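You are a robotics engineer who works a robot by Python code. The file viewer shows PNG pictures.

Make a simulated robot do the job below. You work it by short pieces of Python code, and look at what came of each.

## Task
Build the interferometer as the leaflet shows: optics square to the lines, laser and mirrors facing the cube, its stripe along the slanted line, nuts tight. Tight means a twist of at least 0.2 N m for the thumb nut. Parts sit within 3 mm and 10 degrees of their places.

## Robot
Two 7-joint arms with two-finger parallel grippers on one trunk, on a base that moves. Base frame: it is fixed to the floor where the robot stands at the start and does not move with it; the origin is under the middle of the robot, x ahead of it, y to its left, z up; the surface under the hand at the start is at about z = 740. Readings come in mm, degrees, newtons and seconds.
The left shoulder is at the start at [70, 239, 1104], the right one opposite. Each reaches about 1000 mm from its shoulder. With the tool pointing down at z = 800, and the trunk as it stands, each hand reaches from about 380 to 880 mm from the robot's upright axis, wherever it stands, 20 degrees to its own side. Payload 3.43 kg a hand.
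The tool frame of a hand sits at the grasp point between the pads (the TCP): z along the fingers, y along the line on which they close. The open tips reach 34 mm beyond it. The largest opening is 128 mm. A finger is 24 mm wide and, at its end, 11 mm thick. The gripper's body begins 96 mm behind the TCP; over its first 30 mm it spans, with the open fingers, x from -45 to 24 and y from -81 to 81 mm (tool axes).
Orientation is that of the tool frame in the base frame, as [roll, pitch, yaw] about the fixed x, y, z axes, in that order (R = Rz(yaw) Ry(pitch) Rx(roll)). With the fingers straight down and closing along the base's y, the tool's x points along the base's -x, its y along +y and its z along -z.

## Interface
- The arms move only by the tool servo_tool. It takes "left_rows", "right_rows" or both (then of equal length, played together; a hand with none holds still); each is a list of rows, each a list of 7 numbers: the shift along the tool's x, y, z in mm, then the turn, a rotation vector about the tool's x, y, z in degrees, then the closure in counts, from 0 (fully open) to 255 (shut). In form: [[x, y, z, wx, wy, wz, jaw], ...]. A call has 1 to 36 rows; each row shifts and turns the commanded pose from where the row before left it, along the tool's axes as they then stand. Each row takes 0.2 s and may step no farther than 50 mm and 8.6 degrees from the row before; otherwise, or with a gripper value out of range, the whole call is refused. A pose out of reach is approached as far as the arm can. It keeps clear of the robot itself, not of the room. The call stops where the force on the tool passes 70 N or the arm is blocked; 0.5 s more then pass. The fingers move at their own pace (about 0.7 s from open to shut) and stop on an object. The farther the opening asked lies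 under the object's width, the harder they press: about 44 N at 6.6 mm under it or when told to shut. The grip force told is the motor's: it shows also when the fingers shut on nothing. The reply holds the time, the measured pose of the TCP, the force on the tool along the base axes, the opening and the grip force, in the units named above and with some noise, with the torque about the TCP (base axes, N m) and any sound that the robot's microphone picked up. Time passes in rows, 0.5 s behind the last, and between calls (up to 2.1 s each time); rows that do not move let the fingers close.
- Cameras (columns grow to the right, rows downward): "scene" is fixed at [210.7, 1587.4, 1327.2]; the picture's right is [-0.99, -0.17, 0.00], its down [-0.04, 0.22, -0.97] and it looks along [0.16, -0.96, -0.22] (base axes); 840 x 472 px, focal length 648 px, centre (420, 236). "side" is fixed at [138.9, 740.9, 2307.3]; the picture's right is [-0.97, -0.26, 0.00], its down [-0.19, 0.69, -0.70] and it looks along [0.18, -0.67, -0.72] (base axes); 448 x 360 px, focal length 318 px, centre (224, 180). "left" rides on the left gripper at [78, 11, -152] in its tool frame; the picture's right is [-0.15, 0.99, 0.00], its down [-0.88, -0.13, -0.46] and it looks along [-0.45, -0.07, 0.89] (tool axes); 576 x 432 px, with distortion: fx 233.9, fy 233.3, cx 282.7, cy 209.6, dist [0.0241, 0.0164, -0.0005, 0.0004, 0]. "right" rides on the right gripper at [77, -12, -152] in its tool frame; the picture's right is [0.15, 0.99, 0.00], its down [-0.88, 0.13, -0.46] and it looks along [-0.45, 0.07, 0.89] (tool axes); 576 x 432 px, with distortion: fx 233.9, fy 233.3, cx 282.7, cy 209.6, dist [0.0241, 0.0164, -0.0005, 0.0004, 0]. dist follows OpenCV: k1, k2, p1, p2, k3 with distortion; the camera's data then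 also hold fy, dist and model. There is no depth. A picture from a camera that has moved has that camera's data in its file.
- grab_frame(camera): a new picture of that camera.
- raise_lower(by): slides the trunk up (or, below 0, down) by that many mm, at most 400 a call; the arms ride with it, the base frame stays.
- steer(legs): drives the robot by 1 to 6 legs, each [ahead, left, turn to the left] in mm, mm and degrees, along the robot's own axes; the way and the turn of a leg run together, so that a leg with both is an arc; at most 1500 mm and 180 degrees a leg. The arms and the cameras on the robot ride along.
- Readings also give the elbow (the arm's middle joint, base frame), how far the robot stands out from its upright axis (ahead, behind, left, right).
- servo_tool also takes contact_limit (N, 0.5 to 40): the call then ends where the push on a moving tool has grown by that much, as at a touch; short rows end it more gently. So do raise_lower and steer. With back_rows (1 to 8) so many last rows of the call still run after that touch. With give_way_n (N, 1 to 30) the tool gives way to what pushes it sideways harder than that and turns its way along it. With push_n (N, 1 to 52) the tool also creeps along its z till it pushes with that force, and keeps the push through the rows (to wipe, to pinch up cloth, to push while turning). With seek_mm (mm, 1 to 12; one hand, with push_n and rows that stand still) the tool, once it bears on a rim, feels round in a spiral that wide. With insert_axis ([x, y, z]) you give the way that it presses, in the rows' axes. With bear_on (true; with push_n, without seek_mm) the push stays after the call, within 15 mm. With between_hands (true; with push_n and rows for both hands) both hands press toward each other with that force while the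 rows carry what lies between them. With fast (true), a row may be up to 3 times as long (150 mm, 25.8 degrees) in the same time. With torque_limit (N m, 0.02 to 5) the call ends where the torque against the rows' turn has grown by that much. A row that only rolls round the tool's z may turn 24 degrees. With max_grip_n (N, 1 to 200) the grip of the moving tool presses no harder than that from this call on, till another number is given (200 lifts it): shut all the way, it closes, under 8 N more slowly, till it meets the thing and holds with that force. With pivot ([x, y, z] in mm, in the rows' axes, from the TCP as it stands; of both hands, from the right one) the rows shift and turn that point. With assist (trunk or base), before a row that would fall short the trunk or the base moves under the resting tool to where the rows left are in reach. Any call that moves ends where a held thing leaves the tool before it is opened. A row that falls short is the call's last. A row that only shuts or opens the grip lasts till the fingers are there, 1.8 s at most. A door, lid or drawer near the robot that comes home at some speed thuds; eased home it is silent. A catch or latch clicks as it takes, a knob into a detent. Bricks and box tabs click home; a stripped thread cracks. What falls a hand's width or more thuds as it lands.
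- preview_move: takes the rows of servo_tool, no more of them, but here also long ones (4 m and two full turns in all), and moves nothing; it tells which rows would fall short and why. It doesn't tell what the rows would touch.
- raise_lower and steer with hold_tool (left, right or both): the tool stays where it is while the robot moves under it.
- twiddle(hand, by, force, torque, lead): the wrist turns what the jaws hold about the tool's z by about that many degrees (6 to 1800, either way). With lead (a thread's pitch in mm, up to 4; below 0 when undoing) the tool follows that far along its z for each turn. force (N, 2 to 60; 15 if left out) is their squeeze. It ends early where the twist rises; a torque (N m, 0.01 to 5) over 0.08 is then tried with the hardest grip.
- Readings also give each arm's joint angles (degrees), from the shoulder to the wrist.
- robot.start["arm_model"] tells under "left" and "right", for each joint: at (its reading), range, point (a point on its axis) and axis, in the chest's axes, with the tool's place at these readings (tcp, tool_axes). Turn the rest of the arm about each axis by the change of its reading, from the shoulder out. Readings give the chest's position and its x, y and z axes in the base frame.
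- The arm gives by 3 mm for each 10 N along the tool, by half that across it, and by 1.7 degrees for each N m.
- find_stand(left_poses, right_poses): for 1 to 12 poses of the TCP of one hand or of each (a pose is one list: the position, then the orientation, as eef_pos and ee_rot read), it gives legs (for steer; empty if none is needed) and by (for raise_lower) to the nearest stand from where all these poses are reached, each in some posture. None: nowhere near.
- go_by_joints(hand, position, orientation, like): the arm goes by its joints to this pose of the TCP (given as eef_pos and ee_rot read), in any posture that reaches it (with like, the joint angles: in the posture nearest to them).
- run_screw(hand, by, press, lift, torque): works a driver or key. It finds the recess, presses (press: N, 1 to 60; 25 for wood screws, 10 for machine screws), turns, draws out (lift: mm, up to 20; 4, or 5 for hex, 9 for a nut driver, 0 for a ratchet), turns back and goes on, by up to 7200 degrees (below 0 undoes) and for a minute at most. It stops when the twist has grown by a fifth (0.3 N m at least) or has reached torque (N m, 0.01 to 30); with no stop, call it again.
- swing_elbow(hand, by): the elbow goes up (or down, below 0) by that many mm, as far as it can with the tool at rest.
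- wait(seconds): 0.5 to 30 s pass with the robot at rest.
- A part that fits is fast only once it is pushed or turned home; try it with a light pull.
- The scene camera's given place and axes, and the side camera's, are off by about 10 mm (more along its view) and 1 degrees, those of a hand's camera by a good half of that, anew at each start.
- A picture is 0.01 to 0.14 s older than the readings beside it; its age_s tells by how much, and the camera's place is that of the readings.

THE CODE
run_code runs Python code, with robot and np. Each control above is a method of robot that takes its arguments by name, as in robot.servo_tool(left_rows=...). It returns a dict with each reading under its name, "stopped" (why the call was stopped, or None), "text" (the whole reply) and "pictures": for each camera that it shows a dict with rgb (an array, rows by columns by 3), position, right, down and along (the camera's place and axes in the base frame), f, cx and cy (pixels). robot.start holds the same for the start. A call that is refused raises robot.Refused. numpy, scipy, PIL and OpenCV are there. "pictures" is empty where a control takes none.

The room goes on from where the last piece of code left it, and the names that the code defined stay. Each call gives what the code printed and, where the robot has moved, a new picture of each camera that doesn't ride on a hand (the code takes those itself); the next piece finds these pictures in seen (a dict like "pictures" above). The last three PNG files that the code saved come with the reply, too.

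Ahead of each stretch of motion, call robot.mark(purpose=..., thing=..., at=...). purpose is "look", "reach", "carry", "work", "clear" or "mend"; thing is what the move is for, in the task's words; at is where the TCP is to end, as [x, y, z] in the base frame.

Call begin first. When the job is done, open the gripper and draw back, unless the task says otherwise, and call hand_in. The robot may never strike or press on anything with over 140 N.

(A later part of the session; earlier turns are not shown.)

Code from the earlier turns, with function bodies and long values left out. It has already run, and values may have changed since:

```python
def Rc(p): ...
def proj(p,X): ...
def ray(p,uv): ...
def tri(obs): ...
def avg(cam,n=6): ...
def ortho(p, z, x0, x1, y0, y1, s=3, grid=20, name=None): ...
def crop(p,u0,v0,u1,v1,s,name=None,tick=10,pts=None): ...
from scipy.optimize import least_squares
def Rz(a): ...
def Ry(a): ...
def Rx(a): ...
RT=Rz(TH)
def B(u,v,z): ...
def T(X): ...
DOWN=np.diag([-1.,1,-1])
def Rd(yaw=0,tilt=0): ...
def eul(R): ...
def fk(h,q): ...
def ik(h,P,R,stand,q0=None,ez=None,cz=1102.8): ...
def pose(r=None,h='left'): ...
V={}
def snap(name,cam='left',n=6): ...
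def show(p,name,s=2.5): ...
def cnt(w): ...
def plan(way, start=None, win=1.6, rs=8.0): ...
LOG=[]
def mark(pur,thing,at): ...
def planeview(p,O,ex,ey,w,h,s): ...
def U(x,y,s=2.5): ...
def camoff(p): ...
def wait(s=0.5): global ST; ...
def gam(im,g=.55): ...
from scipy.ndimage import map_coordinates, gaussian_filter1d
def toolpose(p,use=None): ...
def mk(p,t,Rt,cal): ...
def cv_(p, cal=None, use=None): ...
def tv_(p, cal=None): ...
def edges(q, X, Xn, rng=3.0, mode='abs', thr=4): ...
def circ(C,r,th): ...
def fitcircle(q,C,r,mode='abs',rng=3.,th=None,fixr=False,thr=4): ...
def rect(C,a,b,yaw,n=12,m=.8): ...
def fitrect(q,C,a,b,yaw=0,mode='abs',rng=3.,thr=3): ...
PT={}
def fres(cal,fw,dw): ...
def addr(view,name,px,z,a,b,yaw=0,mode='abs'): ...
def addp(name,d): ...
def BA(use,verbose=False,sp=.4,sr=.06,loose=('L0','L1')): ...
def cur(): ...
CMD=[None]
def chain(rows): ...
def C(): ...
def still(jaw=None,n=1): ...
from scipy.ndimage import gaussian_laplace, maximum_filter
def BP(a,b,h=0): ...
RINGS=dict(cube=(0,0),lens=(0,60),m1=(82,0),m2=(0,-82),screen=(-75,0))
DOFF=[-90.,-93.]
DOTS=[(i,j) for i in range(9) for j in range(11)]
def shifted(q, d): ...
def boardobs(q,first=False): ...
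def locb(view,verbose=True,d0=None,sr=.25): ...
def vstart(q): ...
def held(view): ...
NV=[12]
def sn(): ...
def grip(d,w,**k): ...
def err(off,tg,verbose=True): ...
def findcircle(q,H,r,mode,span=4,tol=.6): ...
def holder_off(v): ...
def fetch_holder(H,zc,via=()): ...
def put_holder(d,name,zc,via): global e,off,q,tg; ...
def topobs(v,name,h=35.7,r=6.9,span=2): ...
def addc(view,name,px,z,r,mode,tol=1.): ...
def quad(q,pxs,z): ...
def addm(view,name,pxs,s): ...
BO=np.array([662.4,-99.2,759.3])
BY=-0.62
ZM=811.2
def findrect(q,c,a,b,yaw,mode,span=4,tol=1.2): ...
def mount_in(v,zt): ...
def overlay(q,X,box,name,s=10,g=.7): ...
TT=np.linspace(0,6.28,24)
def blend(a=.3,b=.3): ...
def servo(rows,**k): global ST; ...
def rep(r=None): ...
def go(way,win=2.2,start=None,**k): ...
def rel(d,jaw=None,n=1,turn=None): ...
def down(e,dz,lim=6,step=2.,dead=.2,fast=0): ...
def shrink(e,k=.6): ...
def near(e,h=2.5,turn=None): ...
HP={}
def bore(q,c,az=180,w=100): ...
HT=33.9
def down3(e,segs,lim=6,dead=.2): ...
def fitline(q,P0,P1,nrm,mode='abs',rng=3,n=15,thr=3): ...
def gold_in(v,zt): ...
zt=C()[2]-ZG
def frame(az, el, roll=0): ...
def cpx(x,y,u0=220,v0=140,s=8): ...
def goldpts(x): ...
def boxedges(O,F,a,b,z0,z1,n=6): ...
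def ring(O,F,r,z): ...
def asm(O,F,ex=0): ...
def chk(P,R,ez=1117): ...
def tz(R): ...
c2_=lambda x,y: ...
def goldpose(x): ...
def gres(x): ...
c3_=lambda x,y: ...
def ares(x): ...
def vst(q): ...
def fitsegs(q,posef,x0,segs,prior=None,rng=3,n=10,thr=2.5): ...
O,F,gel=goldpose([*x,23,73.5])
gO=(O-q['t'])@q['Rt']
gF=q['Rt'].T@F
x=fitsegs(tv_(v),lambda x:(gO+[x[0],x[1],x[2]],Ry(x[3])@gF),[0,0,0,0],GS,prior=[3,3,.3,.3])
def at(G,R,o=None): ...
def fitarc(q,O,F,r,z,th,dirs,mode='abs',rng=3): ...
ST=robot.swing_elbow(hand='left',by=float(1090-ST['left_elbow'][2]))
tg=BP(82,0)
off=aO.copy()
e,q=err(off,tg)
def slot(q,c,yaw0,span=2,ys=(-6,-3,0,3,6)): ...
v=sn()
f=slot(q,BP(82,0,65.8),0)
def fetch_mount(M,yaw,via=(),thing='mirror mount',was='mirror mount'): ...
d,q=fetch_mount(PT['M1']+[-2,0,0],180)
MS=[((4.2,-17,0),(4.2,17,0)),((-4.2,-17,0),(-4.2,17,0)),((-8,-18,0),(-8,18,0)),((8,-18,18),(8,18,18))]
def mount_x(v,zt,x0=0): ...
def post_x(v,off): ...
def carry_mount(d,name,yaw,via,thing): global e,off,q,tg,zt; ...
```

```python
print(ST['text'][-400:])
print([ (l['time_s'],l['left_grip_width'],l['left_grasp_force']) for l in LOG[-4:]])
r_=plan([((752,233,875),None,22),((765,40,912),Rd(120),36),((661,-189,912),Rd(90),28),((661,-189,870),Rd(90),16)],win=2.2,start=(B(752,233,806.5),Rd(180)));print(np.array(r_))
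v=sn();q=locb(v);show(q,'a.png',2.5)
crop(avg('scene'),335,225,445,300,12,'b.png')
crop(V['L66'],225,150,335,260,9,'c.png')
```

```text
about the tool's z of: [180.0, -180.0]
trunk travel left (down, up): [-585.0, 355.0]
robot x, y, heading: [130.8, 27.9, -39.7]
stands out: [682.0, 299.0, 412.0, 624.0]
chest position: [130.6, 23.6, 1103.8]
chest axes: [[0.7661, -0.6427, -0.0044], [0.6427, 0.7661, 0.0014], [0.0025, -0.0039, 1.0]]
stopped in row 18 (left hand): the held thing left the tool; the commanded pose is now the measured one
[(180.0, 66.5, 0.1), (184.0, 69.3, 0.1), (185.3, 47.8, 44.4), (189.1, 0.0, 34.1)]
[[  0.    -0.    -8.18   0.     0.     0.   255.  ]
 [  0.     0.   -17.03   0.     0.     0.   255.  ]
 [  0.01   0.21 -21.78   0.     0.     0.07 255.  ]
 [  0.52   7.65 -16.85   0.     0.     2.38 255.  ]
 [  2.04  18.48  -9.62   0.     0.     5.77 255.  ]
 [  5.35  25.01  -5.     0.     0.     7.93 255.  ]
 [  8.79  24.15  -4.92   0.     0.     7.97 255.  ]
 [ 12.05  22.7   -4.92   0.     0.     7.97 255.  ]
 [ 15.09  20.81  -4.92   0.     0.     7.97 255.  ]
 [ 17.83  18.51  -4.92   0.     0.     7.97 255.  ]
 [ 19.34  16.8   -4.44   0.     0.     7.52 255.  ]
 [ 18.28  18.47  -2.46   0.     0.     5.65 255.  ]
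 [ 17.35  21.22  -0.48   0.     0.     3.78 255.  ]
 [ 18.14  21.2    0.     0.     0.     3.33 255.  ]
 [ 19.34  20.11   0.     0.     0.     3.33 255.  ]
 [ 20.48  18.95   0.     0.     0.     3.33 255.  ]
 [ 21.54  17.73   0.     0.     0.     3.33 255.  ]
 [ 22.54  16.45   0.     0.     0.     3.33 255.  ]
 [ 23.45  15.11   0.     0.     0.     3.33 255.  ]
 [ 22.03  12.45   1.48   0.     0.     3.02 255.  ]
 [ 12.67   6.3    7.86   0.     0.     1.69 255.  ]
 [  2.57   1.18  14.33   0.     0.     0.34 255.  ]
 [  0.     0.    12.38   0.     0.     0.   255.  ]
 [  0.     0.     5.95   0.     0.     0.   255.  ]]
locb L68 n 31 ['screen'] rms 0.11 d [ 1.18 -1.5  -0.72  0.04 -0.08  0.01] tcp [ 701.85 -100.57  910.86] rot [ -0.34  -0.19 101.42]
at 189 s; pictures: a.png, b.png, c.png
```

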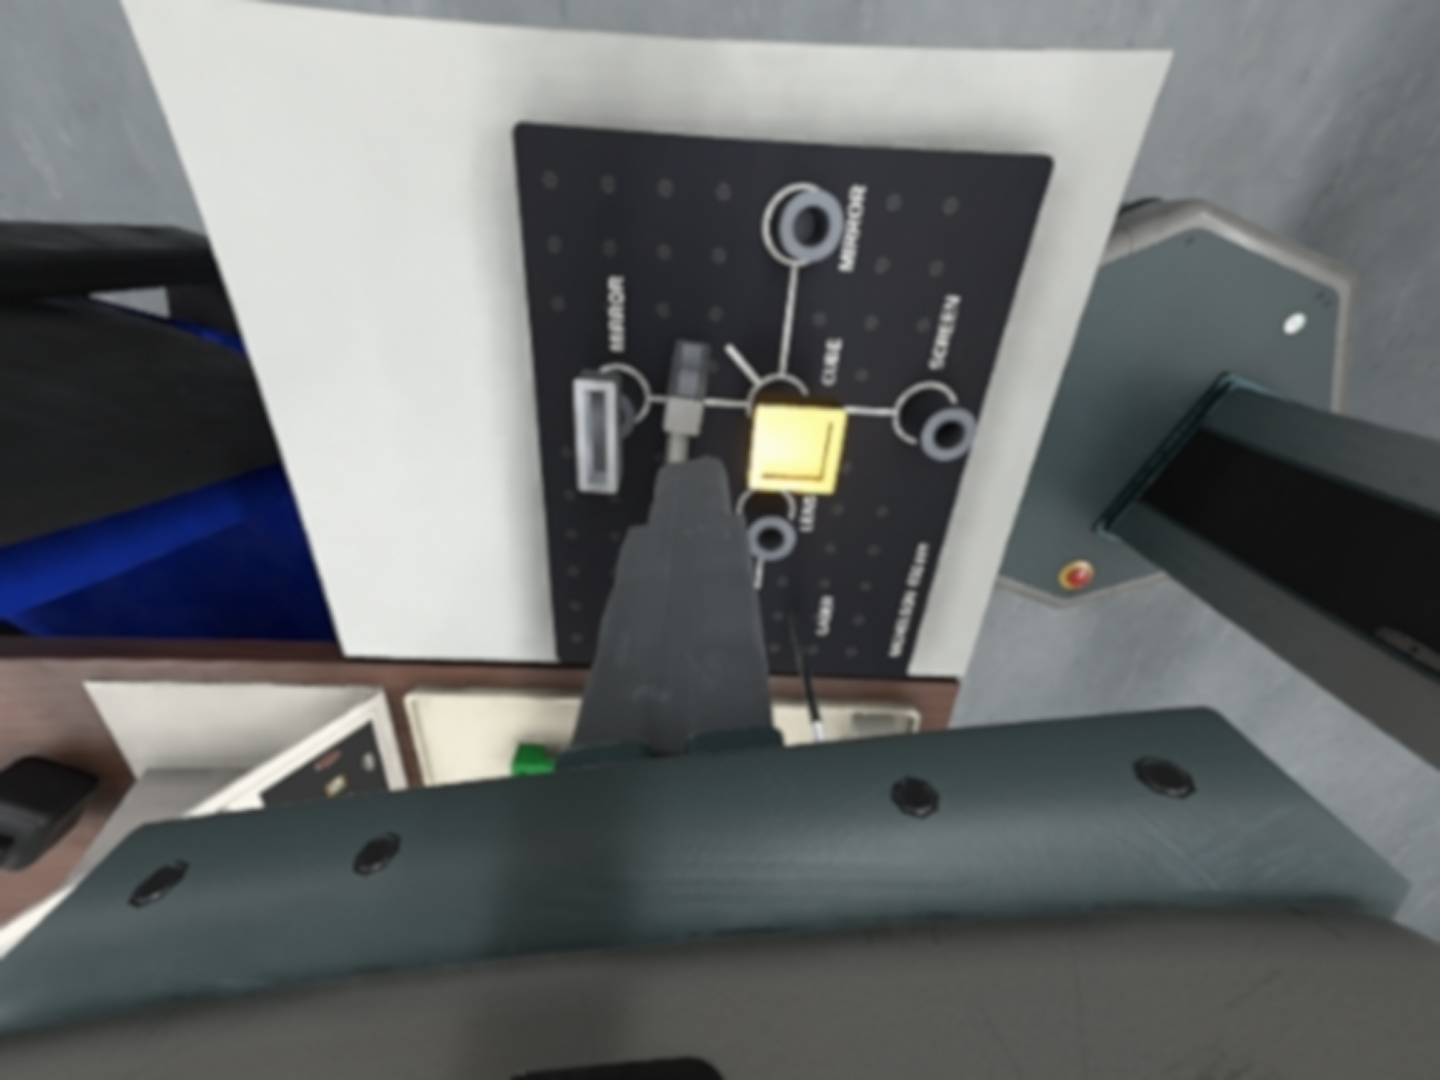

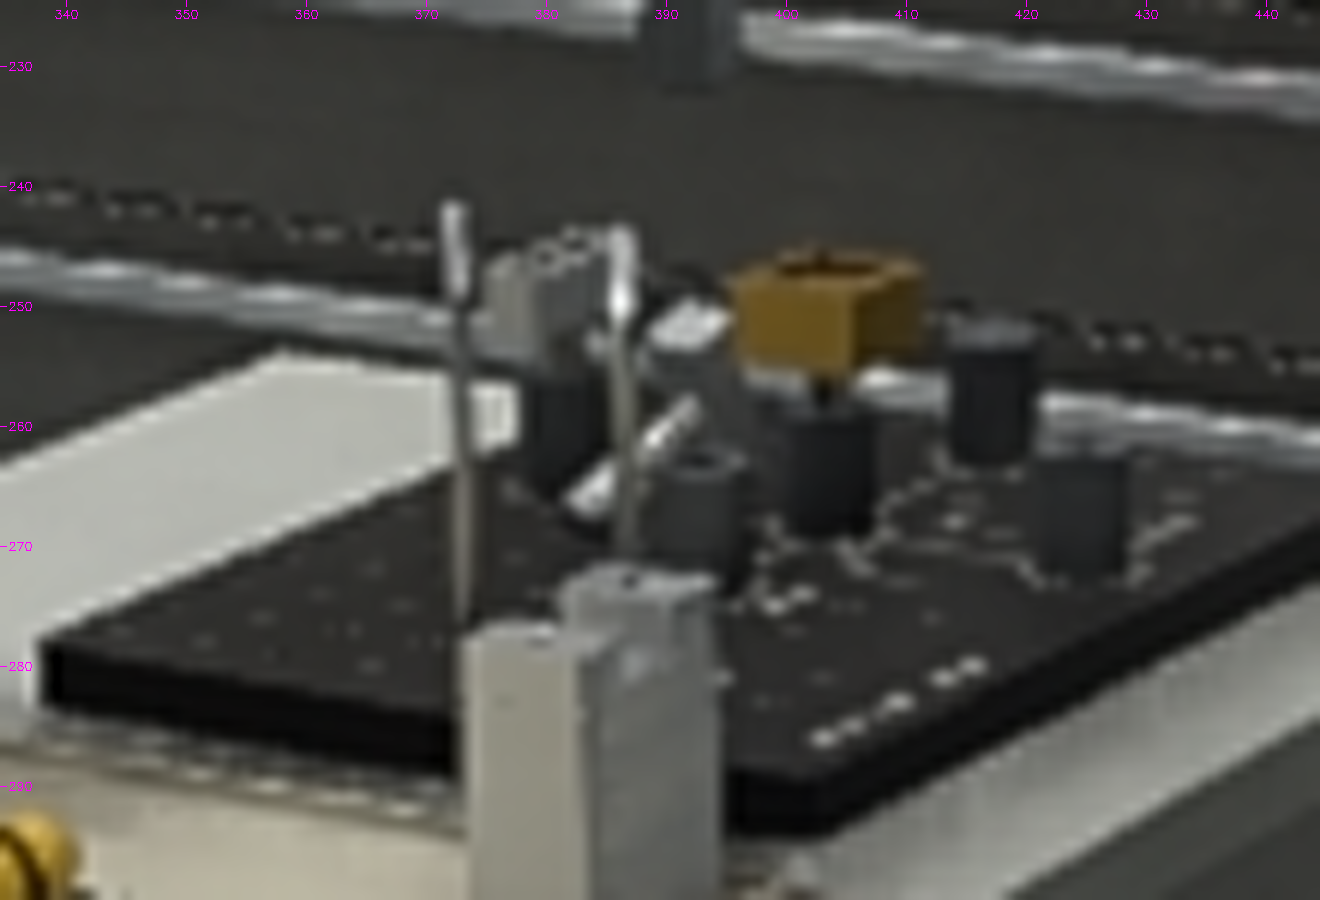

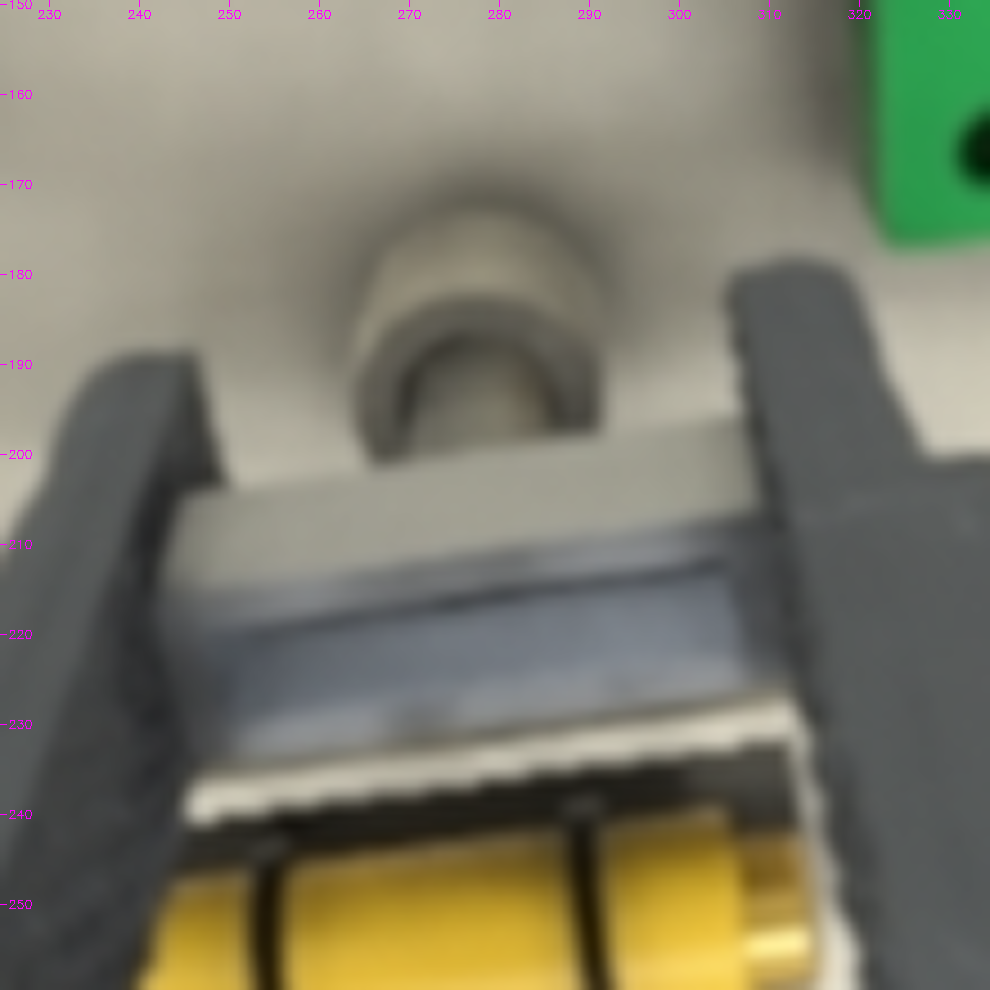

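```python
f=slot(q,BP(82,0,65.8),0);print('m1',f,f[0]-BP(82,0))
f=findrect(q,BP(0,0,70.2),36,36,0,'abs',2,2);print('gold',f,f[0]-BP(0,0))
for n in('lens','m2','screen'):
    f=findcircle(q,BP(*RINGS[n],HT),6.9,-1,2,.9);print(n,f and f[0]-BP(*RINGS[n],HT),f, HP.get(n))
def mpose(x):
    el=np.degrees(np.arctan(18/50.2));F=frame(x[2],el);O=np.array([x[0],x[1],0.]);O[2]=BO[2]-(F@[24,0,-18])[2];return O,F
def mres(x):
    O,F=mpose(x);return (proj(q,O+np.array([[24,8,0],[24,-8,0],[-24,8,0],[-24,-8,0],[-24,8,-18],[-24,-8,-18]])@F.T)-np.array([U(676,341),U(710,342),U(666,396),U(704,399),U(663,431),U(700,435)])).ravel()
s=least_squares(mres,[705,-120,-92]);print(s.x,s.fun);mx=s.x;MO,MF=mpose(mx)
overlay(q,np.r_[boxedges(MO,MF,24,8,0,-18),ring(MO,MF,6,-68.2)],(220,120,345,215),'a.png',11)
t=tv_('L68');X=[]
for px in [U(655,525),U(628,530),U(733,512),U(742,520),U(662,468),U(724,462),U(578,745),U(772,730)]:
    r_=ray(t,px)[0];X.append(t['position']+r_*(12-t['position'][0])/r_[0])
print(np.array(X))
```

```text
m1 (array([744.25, -99.88, 825.1 ]), array([ 8.03, 40.1 , -0.95]), np.float64(0.1), array([ 7, 12, 12, 12])) [-0.15  0.21 65.8 ]
gold (array([ 662.32, -100.31,  829.5 ]), array([36.38, 36.59, -0.57]), np.float64(0.14), array([12, 12, 12, 12])) [-0.08 -1.11 70.2 ]
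lens [0.41 0.06 0.  ] (array([663.45, -39.14, 793.2 ]), np.float64(6.65), np.float64(0.06), 48) [663.59 -39.31 793.2 ]
m2 [-0.23  0.19  0.  ] (array([ 661.29, -181.01,  793.2 ]), np.float64(7.11), np.float64(0.05), 48) [ 661.26 -181.08  793.2 ]
screen [-0.23  0.04  0.  ] (array([586.17, -98.34, 793.2 ]), np.float64(6.76), np.float64(0.05), 48) None
[ 707.84 -122.33  -94.07] [-0.14 -1.01 -0.46  0.24  0.18  0.26  0.    0.85  0.45 -0.25 -0.09 -0.2 ]
[[ 12.    -7.88 -10.26]
 [ 12.   -14.93 -11.02]
 [ 12.    12.55  -8.92]
 [ 12.    14.62 -14.18]
 [ 12.    -8.88  30.34]
 [ 12.    11.15  27.77]
 [ 12.   -13.9  -81.5 ]
 [ 12.    15.32 -82.83]]
at 189 s; pictures: a.png
```

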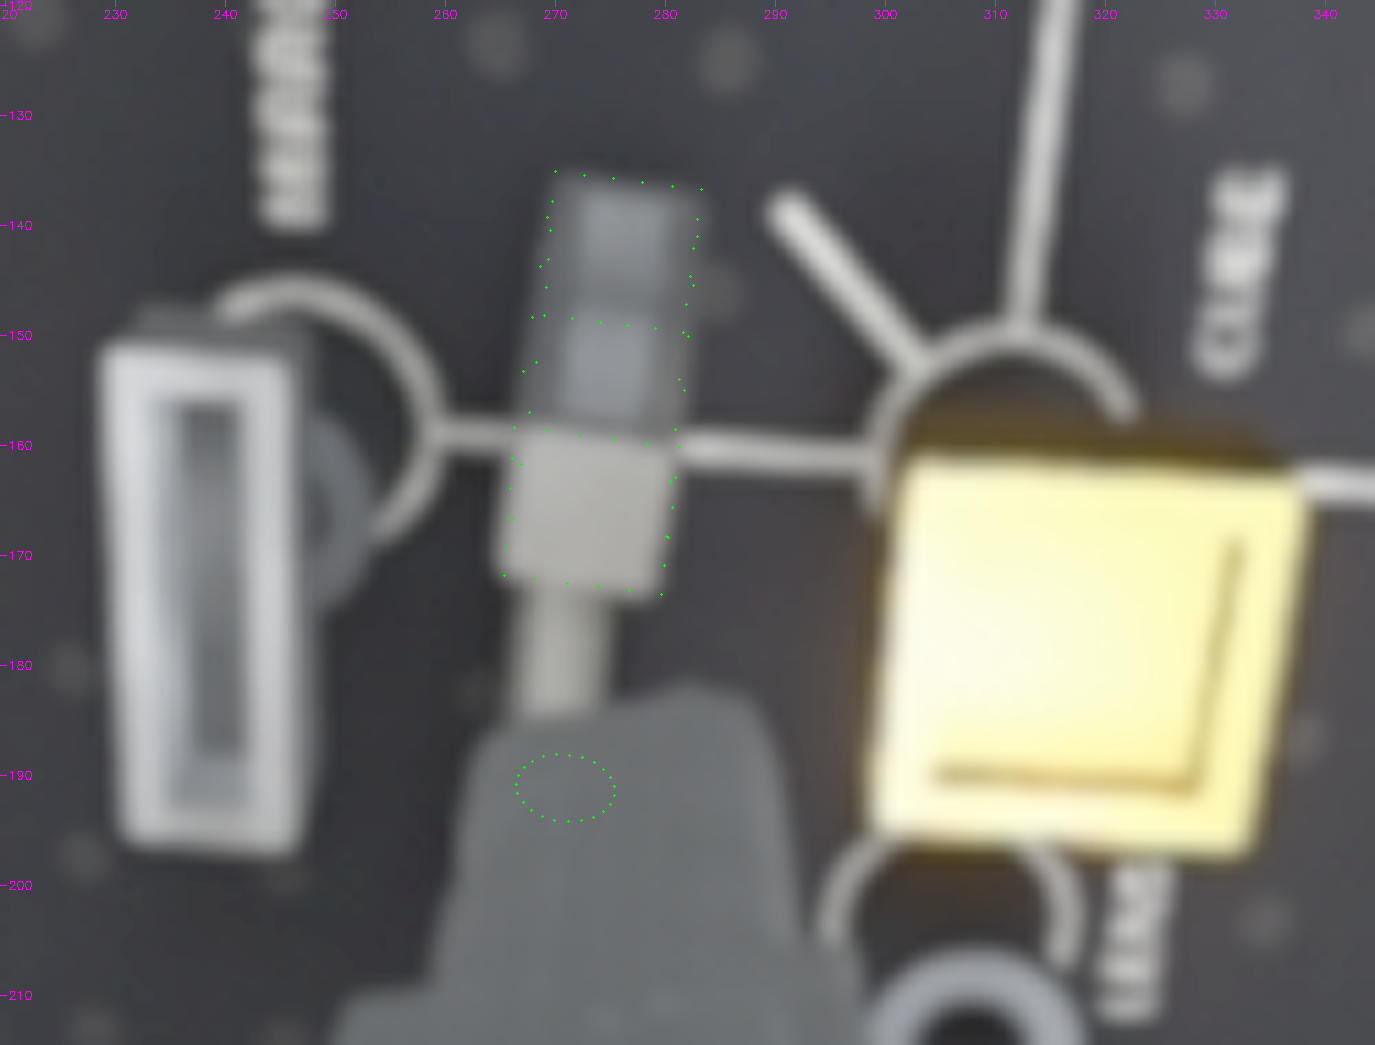

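```python
HP['screen']=BP(-76,0,HT)+[-.23,.04,0];HP['lens']=np.array([663.5,-39.2,793.2])
MC=MO-9*MF[:,2]; Rg=Rd(85.6,40); hc=np.array([-6,0,25.]); Pg=at(MC,Rg,hc)
way=[(Pg-48*tz(Rg),Rg,22,cnt(24))]
print(robot.preview_move(left_rows=plan(way+[(Pg,Rg,15)],start=CMD[0]))['text'])
def obst(P,R):
    for nm,X in(('m1 holder',np.vstack([circ(BP(82,0,h),12,np.linspace(0,6.28,60)) for h in(10,20,27,34)])),('m1 head',boxedges(BP(82,0,65.8),Rz(BY),8,24,0,-18,20)),('gold',boxedges(BP(0,-1,70.2),Rz(BY),18,18,0,-23,20)),('cube holder',np.vstack([circ(BP(.6,0,h),12,np.linspace(0,6.28,60)) for h in(10,20,27,34)]))):
        Y=(X-P)@R; m=(abs(Y[:,0])<14)&(Y[:,2]<35); print(nm,(np.abs(Y[m,1]).min().round(1),Y[m,2].min().round()) if m.any() else 'clear')
obst(Pg,RT.T@Rg)
mark('mend','mirror mount',Pg); go(way)
v=sn();q=locb(v);show(q,'a.png',2)
overlay(q,np.r_[boxedges(MO,MF,24,8,0,-18),ring(MO,MF,6,-68.2)],(215,140,345,235),'b.png',11)
```

```text
every row is in reach
m1 holder (np.float64(25.3), np.float64(27.0))
m1 head clear
gold (np.float64(42.9), np.float64(2.0))
cube holder (np.float64(34.8), np.float64(18.0))
aim [ 704.49 -165.25  836.99]
t 192.0 C [ 705.9 -164.9  837. ] rot [ -0.05 -39.98  85.45] F [0.8 0.1 0.8] M [-0.03  0.02 -0.01] w 23.9 g 0.1 q [  94  -18 -122   44  -76  109  -19] | chain [ 704.5 -165.2  837. ] [  0.  -40.   85.6]
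locb L69 n 20 ['cube', 'm1', 'screen'] rms 0.08 d [ 0.19 -1.92 -1.69  0.15  0.02  0.08] tcp [ 706.07 -166.85  835.35] rot [ -0.   -40.13  85.51]
at 192 s; pictures: scene, side, a.png, b.png
```

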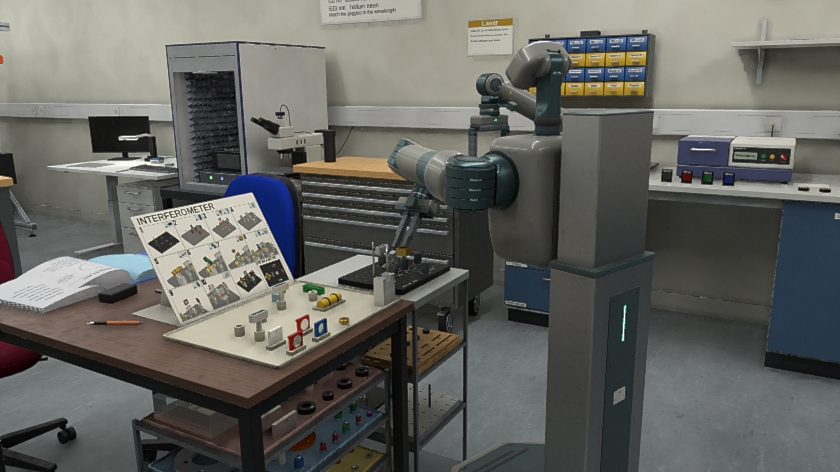

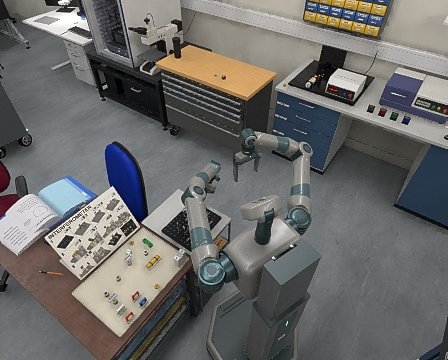

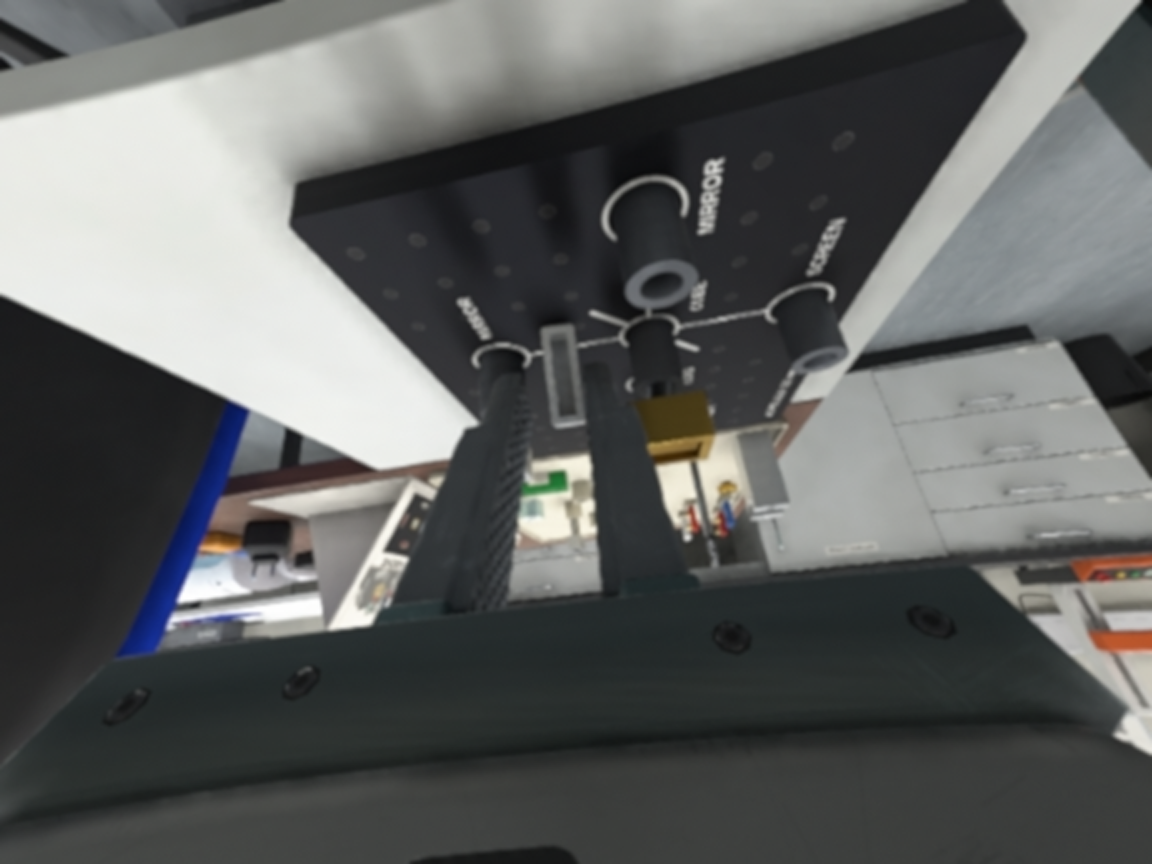

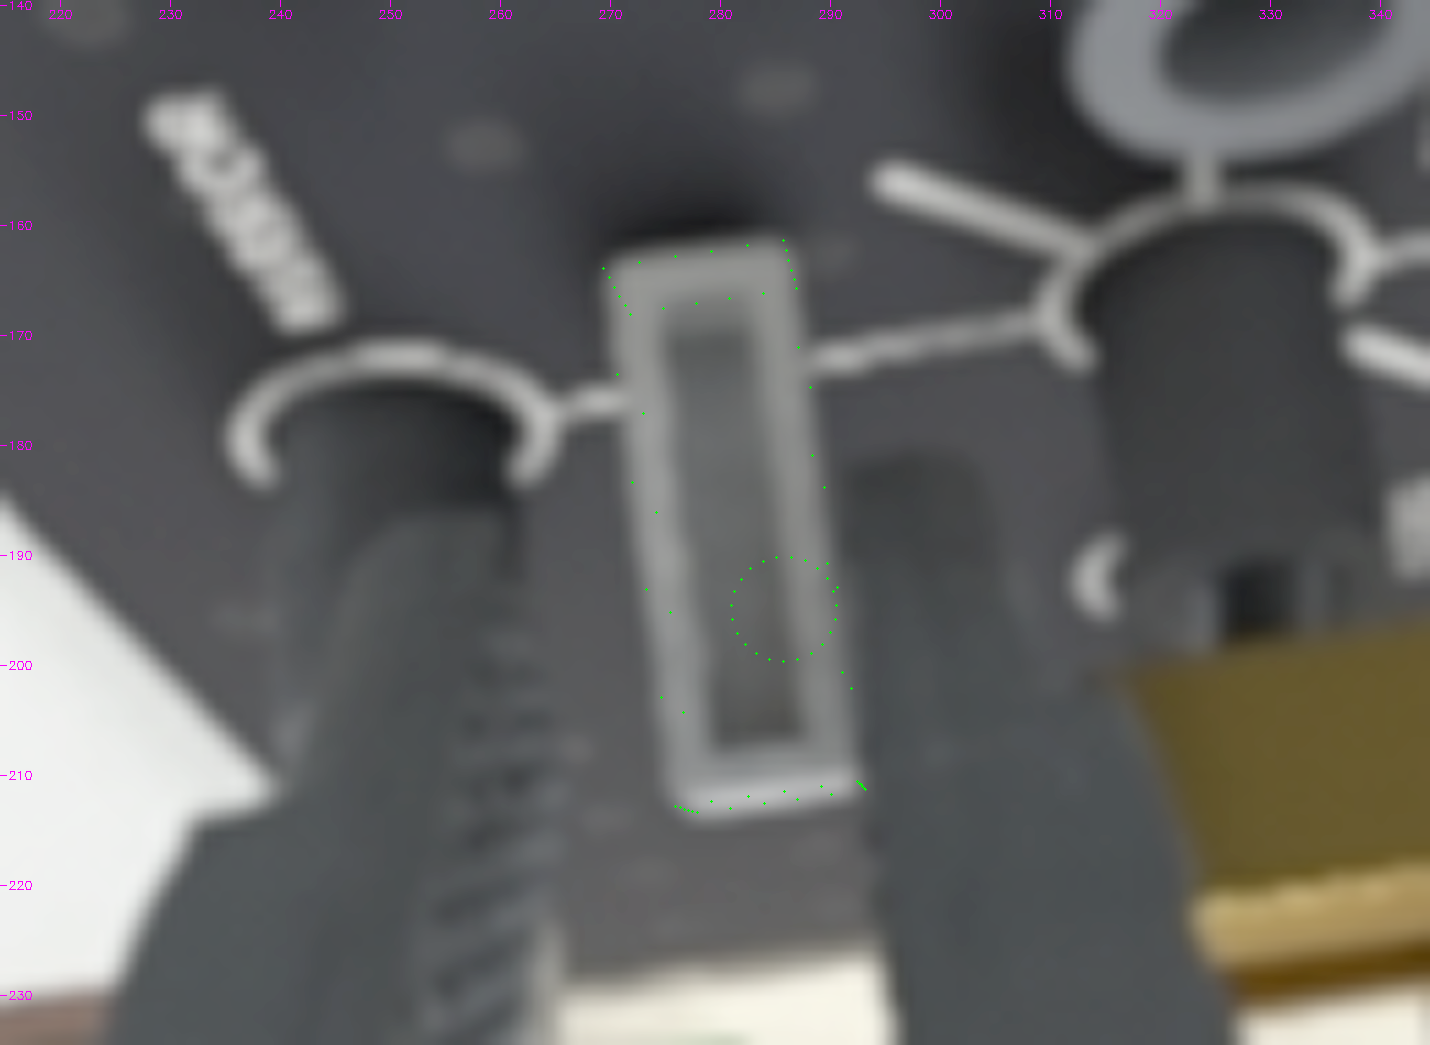

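```python
yv=T(Rg[:,1]);hc=np.array([-6,-.5,25.5]); Pg=at(MC,Rg,hc)
go([(Pg-30*tz(Rg)-.6*yv,Rg,9)],win=1.6,start=vst(q))
v=sn();q=locb(v);g=(MC-q['t'])@q['Rt'];print(g);assert abs(g[1])<2.6
servo(rel(q['Rt']@np.array([.5*(g[0]+6),.5*(g[1]+.5),4]))+rel(q['Rt']@np.array([0,0,g[2]-25.5-4]),n=7),contact_limit=4)
v=sn();q=locb(v);g=(MC-q['t'])@q['Rt'];print(g);assert abs(g[1])<3.5 and g[2]<29
if abs(g[1])>1.2: grip(.5*g[1]*yv,24)
else: servo(still(255))
v=sn();q=locb(v);vg=v
MT=[((24,-5,0),(24,5,0)),((20.15,-3,0),(20.15,3,0)),((-20.15,-3,0),(-20.15,3,0)),((-17,4.2,0),(17,4.2,0)),((-17,-4.2,0),(17,-4.2,0))]
az=eul(q['Rt']@DOWN)[2]-180
x=fitsegs(q,lambda x:mpose([*x,az]),mx[:2]-((MC-q['t'])@q['Rt'])[1]*yv[:2],MT,rng=2)
O,F=mpose([*x,az]);gO=(O-q['t'])@q['Rt'];gF=q['Rt'].T@F;print(gO,gF)
overlay(q,np.r_[boxedges(O,F,24,8,0,-18),boxedges(O,F,20.15,4.2,0,0),ring(O,F,6,-68.2)],(230,165,330,255),'b.png',11)
```

```text
aim [ 705.46 -154.04  823.59]
t 193.3 C [ 704.2 -152.1  825.8] rot [  0.02 -39.94  85.56] F [-0.9  0.4  0.3] M [-0.02  0.02 -0.02] w 23.9 g 0.1 q [  94  -16 -122   49  -76  107  -16] | chain [ 704.3 -152.3  825.2] [  0.  -40.   85.6]
locb L70 n 22 ['cube', 'm1', 'screen'] rms 0.08 d [-0.1  -2.08 -1.55  0.19 -0.05 -0.07] tcp [ 704.06 -154.21  824.29] rot [ -0.02 -40.13  85.51]
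[-5.63 -1.19 56.24]
t 195.4 C [ 705.1 -131.9  801.6] rot [ -0.05 -39.88  85.53] F [0.8 0.1 0.4] M [ 0.05  0.02 -0.02] w 23.9 g 0.1 q [  93  -13 -122   53  -76  105  -14] | chain [ 706.2 -132.7  801.8] [  0.01 -39.99  85.59]
locb L71 n 18 ['cube'] rms 0.1 d [ 1.4  -2.48 -1.41  0.22 -0.02  0.  ] tcp [ 706.53 -134.39  800.16] rot [ -0.05 -40.1   85.54]
[-5.95 -0.29 24.91]
t 196.1 C [ 705.3 -131.8  801.3] rot [  0.03 -39.93  85.51] F [-0.   0.1  0.6] M [-0.02 -0.02  0.02] w 15.4 g 44.0 q [  93  -13 -122   53  -76  105  -14] | chain [ 705.8 -132.5  801.7] [ -0.01 -39.96  85.57]
   > left_mean force: [-0.14, -0.29, 0.07]
Traceback (most recent call last):
  File "code68", line 9, in <module>
    v=sn();q=locb(v);vg=v
             ~~~~^^^
  File "code18", line 32, in locb
    if verbose: print('locb',view,'n',len(ob),[o[0] for o in ob if o[0]!='d'],'rms',(proj(q,X)-uv).std().round(2),'d',d,'tcp',q['t'],'rot',eul(q['Rt']@DOWN))
                                                                                            ^
UnboundLocalError: cannot access local variable 'X' where it is not associated with a value
at 196 s; pictures: scene, side
```

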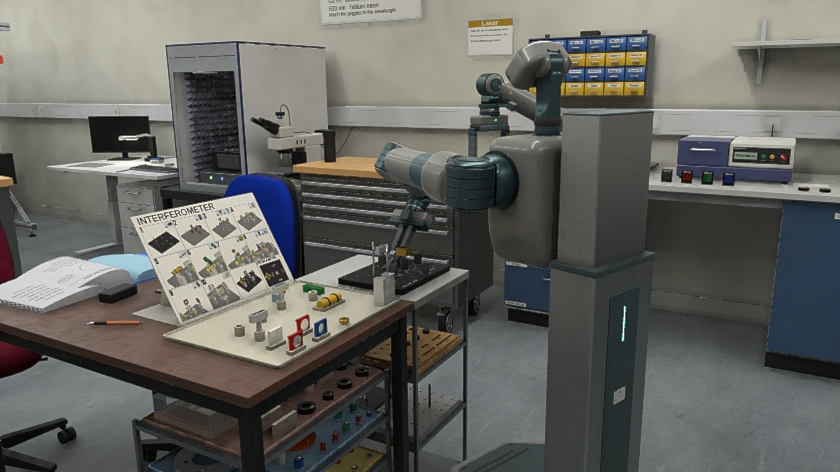

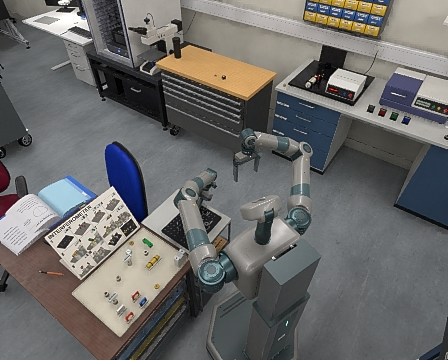

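```python
def coarse(q):
    im=ortho(q,BO[2],550,800,-225,90,2,0).astype(float).mean(2)
    g=np.clip(-gaussian_laplace(im,4.2)*18,-8,8)*((maximum_filter(im,19)+maximum_filter(-im,19))<60)
    P=np.array([BP(DOFF[0]+25*i,DOFF[1]+25*j) for i,j in DOTS]);best=None
    for a in np.arange(-8,8.1,.5):
        for b in np.arange(-8,8.1,.5):
            sc=map_coordinates(g,[(800-P[:,0]-a)*2-.5,(90-P[:,1]-b)*2-.5],order=1).sum()
            if best is None or sc>best[0]: best=(sc,a,b)
    return np.array([-best[1],-best[2],0])
def locb(view,verbose=True,d0=None,sr=.2):
    q0=cv_(view); d=np.r_[coarse(q0) if d0 is None else d0,0,0,0]
    for it in range(3):
        ob=boardobs(shifted(q0,d)); assert len(ob)>=5,'board not found'
        X=np.array([BP(*o[1]) for o in ob]);uv=np.array([o[2] for o in ob]);sg=np.full((len(ob),1),.15)
        s=least_squares(lambda d:np.r_[((proj(shifted(q0,d),X)-uv)/sg).ravel(),d[:3]/3,d[3:]/sr],d,loss='soft_l1',f_scale=1.5);d=s.x
    q=shifted(q0,d); q['d']=d; q['ob']=ob
    if verbose: print('locb',view,'n',len(ob),'rms',(proj(q,X)-uv).std().round(2),'d',d,'tcp',q['t'],'rot',eul(q['Rt']@DOWN))
    return q
q=locb(v);vg=v
MT=[((24,-5,0),(24,5,0)),((20.15,-3,0),(20.15,3,0)),((-20.15,-3,0),(-20.15,3,0)),((-17,4.2,0),(17,4.2,0)),((-17,-4.2,0),(17,-4.2,0))]
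az=eul(q['Rt']@DOWN)[2]-180
x=fitsegs(q,lambda x:mpose([*x,az]),mx[:2]-((MC-q['t'])@q['Rt'])[1]*yv[:2],MT,rng=2)
O,F=mpose([*x,az]);gO=(O-q['t'])@q['Rt'];gF=q['Rt'].T@F;print(gO,gF,MO-O)
overlay(q,np.r_[boxedges(O,F,24,8,0,-18),boxedges(O,F,20.15,4.2,0,0),ring(O,F,6,-68.2)],(230,165,330,255),'b.png',11)
```

```text
locb L72 n 14 rms 0.08 d [ 1.38 -2.27 -1.49  0.19 -0.01  0.02] tcp [ 706.7  -134.08  799.82] rot [  0.04 -40.13  85.52]
fit [ 707.39 -122.8 ] res [ 0.13 -0.2   0.06  0.2   0.09] [10 10 10  9  8]
[-1.    0.18 16.34] [[ 0.86 -0.    0.5 ]
 [-0.   -1.    0.  ]
 [ 0.5  -0.   -0.86]] [0.45 0.47 0.  ]
at 196 s; pictures: b.png
```

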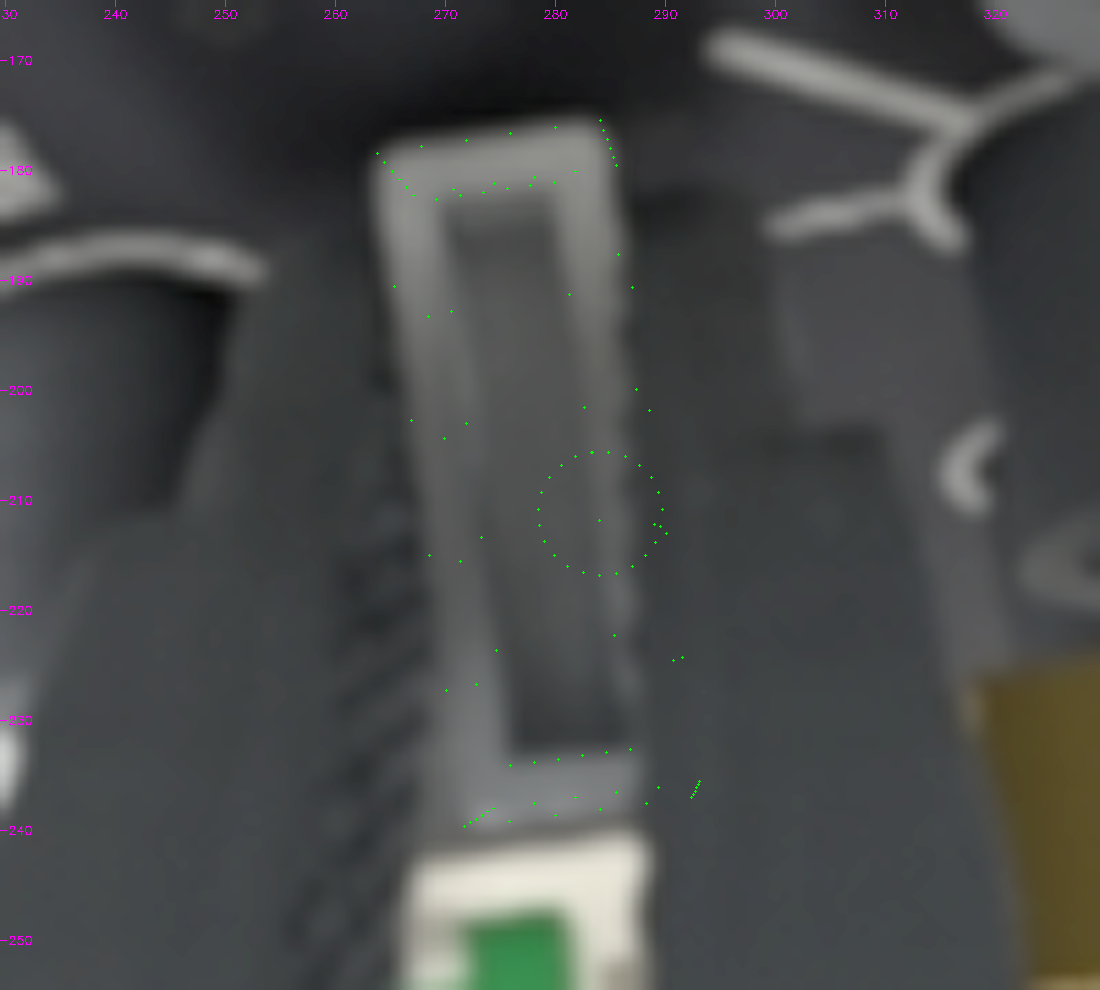

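```python
off=gO-68.2*gF[:,2];off[1]=0;lean=np.degrees(np.arctan2(gF[0,2],-gF[2,2]));print(off,lean)
Rp=Rd(BY,-lean);tg=HP['m2'];c=T(CMD[0][0]);R1=Rd(72,2)
way=[(c+[0,-2,7],None,8),(c+[-3,-32,30],Rd(85.5,33),14),(at((700,-170,862),R1,gO),R1,16),(at(tg+[0,0,22],Rp,off),Rp,16),(at(tg+[0,0,14],Rp,off),Rp,8)]
mark('mend','mirror mount',at(tg-[0,0,36],Rp,off))
rows=plan(way,start=CMD[0],win=2,rs=7);t_=robot.preview_move(left_rows=rows)['text'];print(len(rows),t_);assert t_.startswith('every');servo(rows)
e,q=err(off,tg);v='L%d'%(NV[0]-1);show(q,'a.png',2);assert ST['stopped'] is None
x=fitsegs(tv_(v),lambda x:(gO+x[0]*gF[:,0]+x[1]*gF[:,1],gF),[0,0],MT,rng=2);assert np.abs(x).max()<.8
near(shrink(e),3.5);e,q=err(off,tg)
crop(avg('scene',10),398,215,438,267,18,'b.png')
```

```text
[-35.25   0.    75.32] 30.148411151509244
23 every row is in reach
t 201.2 C [ 669.4 -180.9  889.3] rot [-0.06 29.87 -0.33] F [-0.  -0.2 -0.4] M [0.02 0.02 0.04] w 15.4 g 44.1 q [  89    5  -89   61  -62   97 -104] | chain [ 668.6 -181.2  890. ] [ 0.   30.15 -0.62]
locb L73 n 31 rms 0.08 d [ 1.17  0.81 -0.06 -0.06  0.01 -0.  ] tcp [ 670.52 -180.12  889.2 ] rot [-0.13 29.88 -0.37]
err [ 2.31  0.84 13.13]
fit [-0.26  0.39] res [ 0.32 -0.04 -0.25 -0.04  0.6 ] [10 10 10 10  3]
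t 202.1 C [ 668.9 -180.8  878.4] rot [-0.08 29.87 -0.3 ] F [ 0.2 -0.5 -0.5] M [ 0.   -0.01  0.01] w 15.4 g 43.2 q [  88    5  -90   61  -63   97 -104] | chain [ 667.1 -181.7  880.2] [-0.02 30.08 -0.55]
locb L74 n 32 rms 0.09 d [-0.29 -0.71  0.17  0.09 -0.07 -0.02] tcp [ 668.59 -181.54  878.53] rot [ 0.02 29.8  -0.27]
err [ 0.49 -0.4   2.46]
at 202 s; pictures: scene, side, a.png, b.png
```

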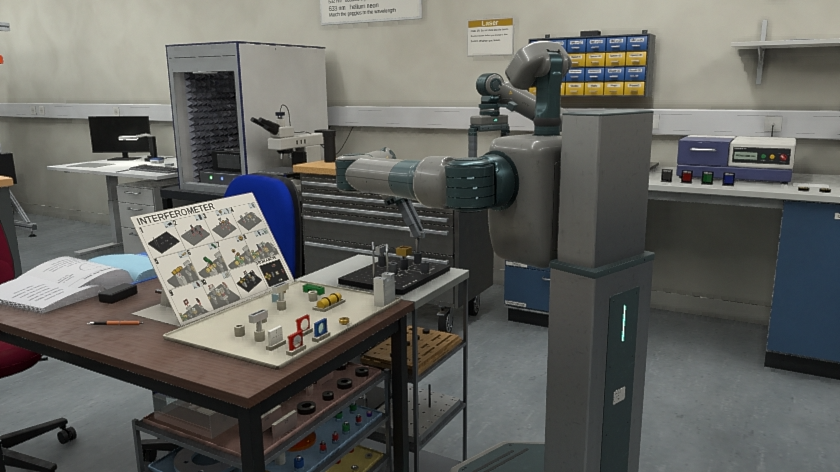

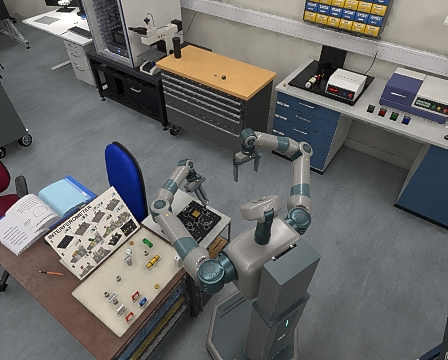

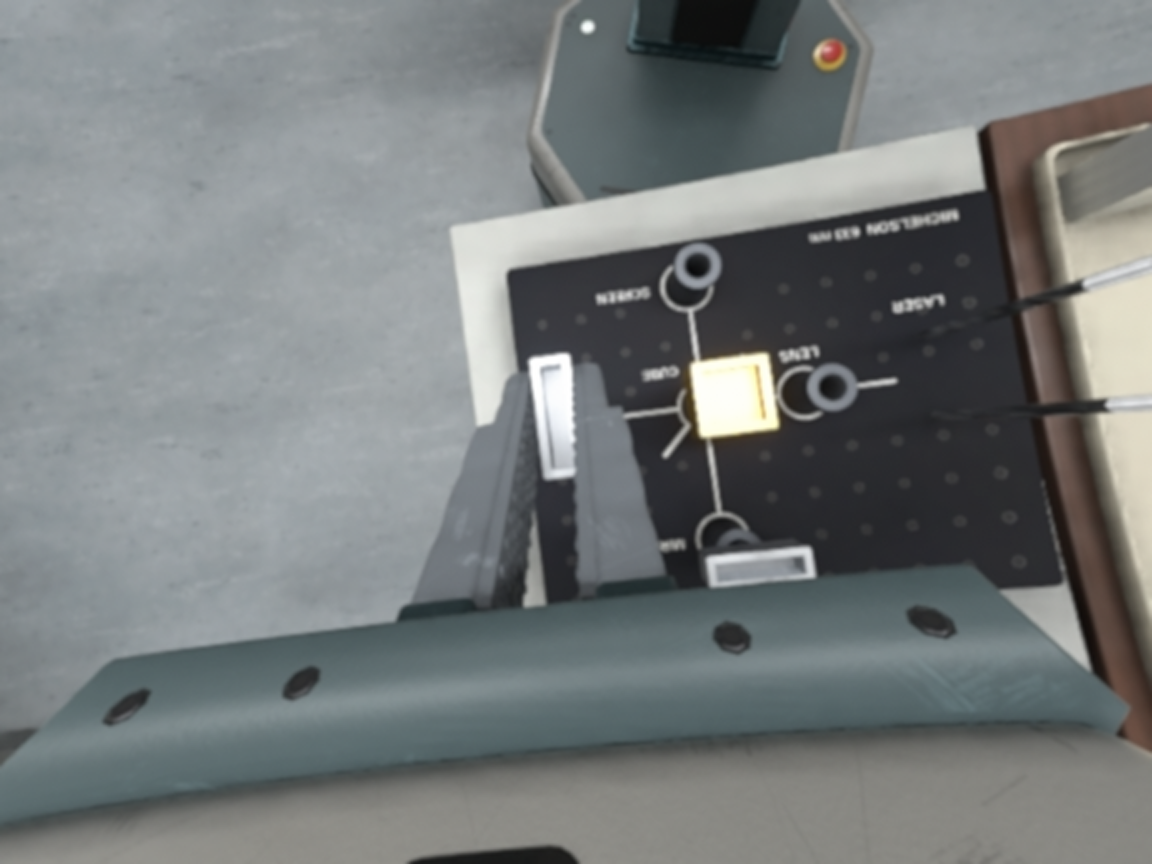

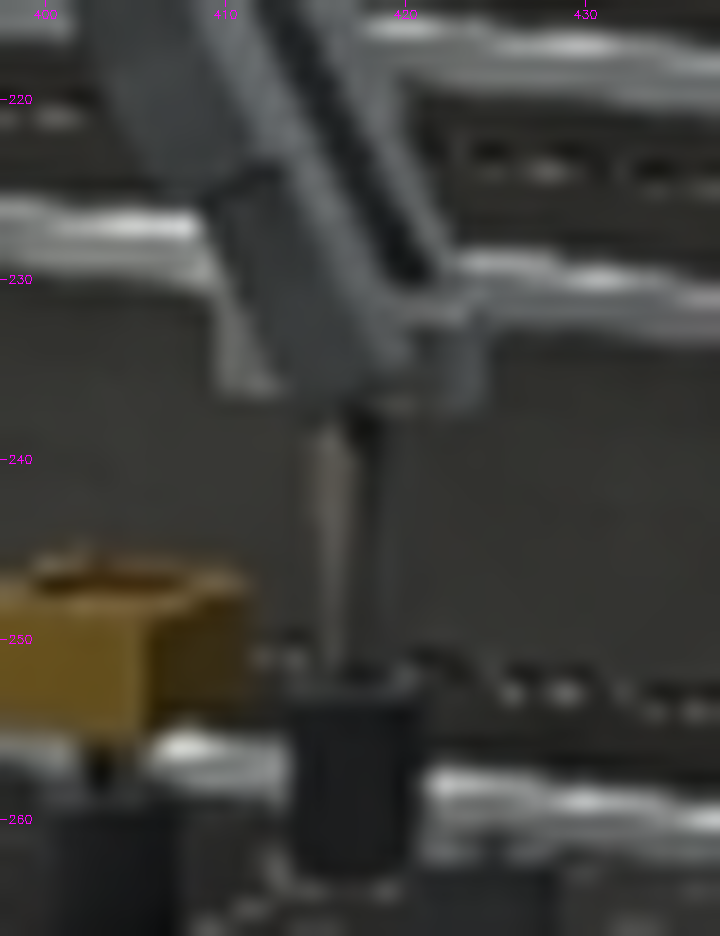

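```python
down3(shrink(e),[(9,2),(44,3)]);e,q=err(off,tg)
show(q,'a.png',1.5)
```

```text
t 206.6 C [ 667.5 -180.9  838.8] rot [ 0.22 30.03 -0.23] F [-1.7  1.4  0.2] M [0.09 0.04 0.  ] w 15.4 g 44.0 q [  86    5  -92   60  -64   94 -106] | chain [ 667.4 -181.3  826.1] [-0.03 30.02 -0.49]
   > stopped in row 20 (left hand): the force on the tool changed by as much as was asked; the commanded pose now lies on the row's line, as far along as the tool got
locb L75 n 39 rms 0.08 d [ 1.62 -0.38  0.61  0.04  0.    0.07] tcp [ 669.07 -181.31  839.45] rot [ 0.26 30.03 -0.14]
err [  0.64   0.14 -36.6 ]
at 207 s; pictures: scene, side, a.png
```

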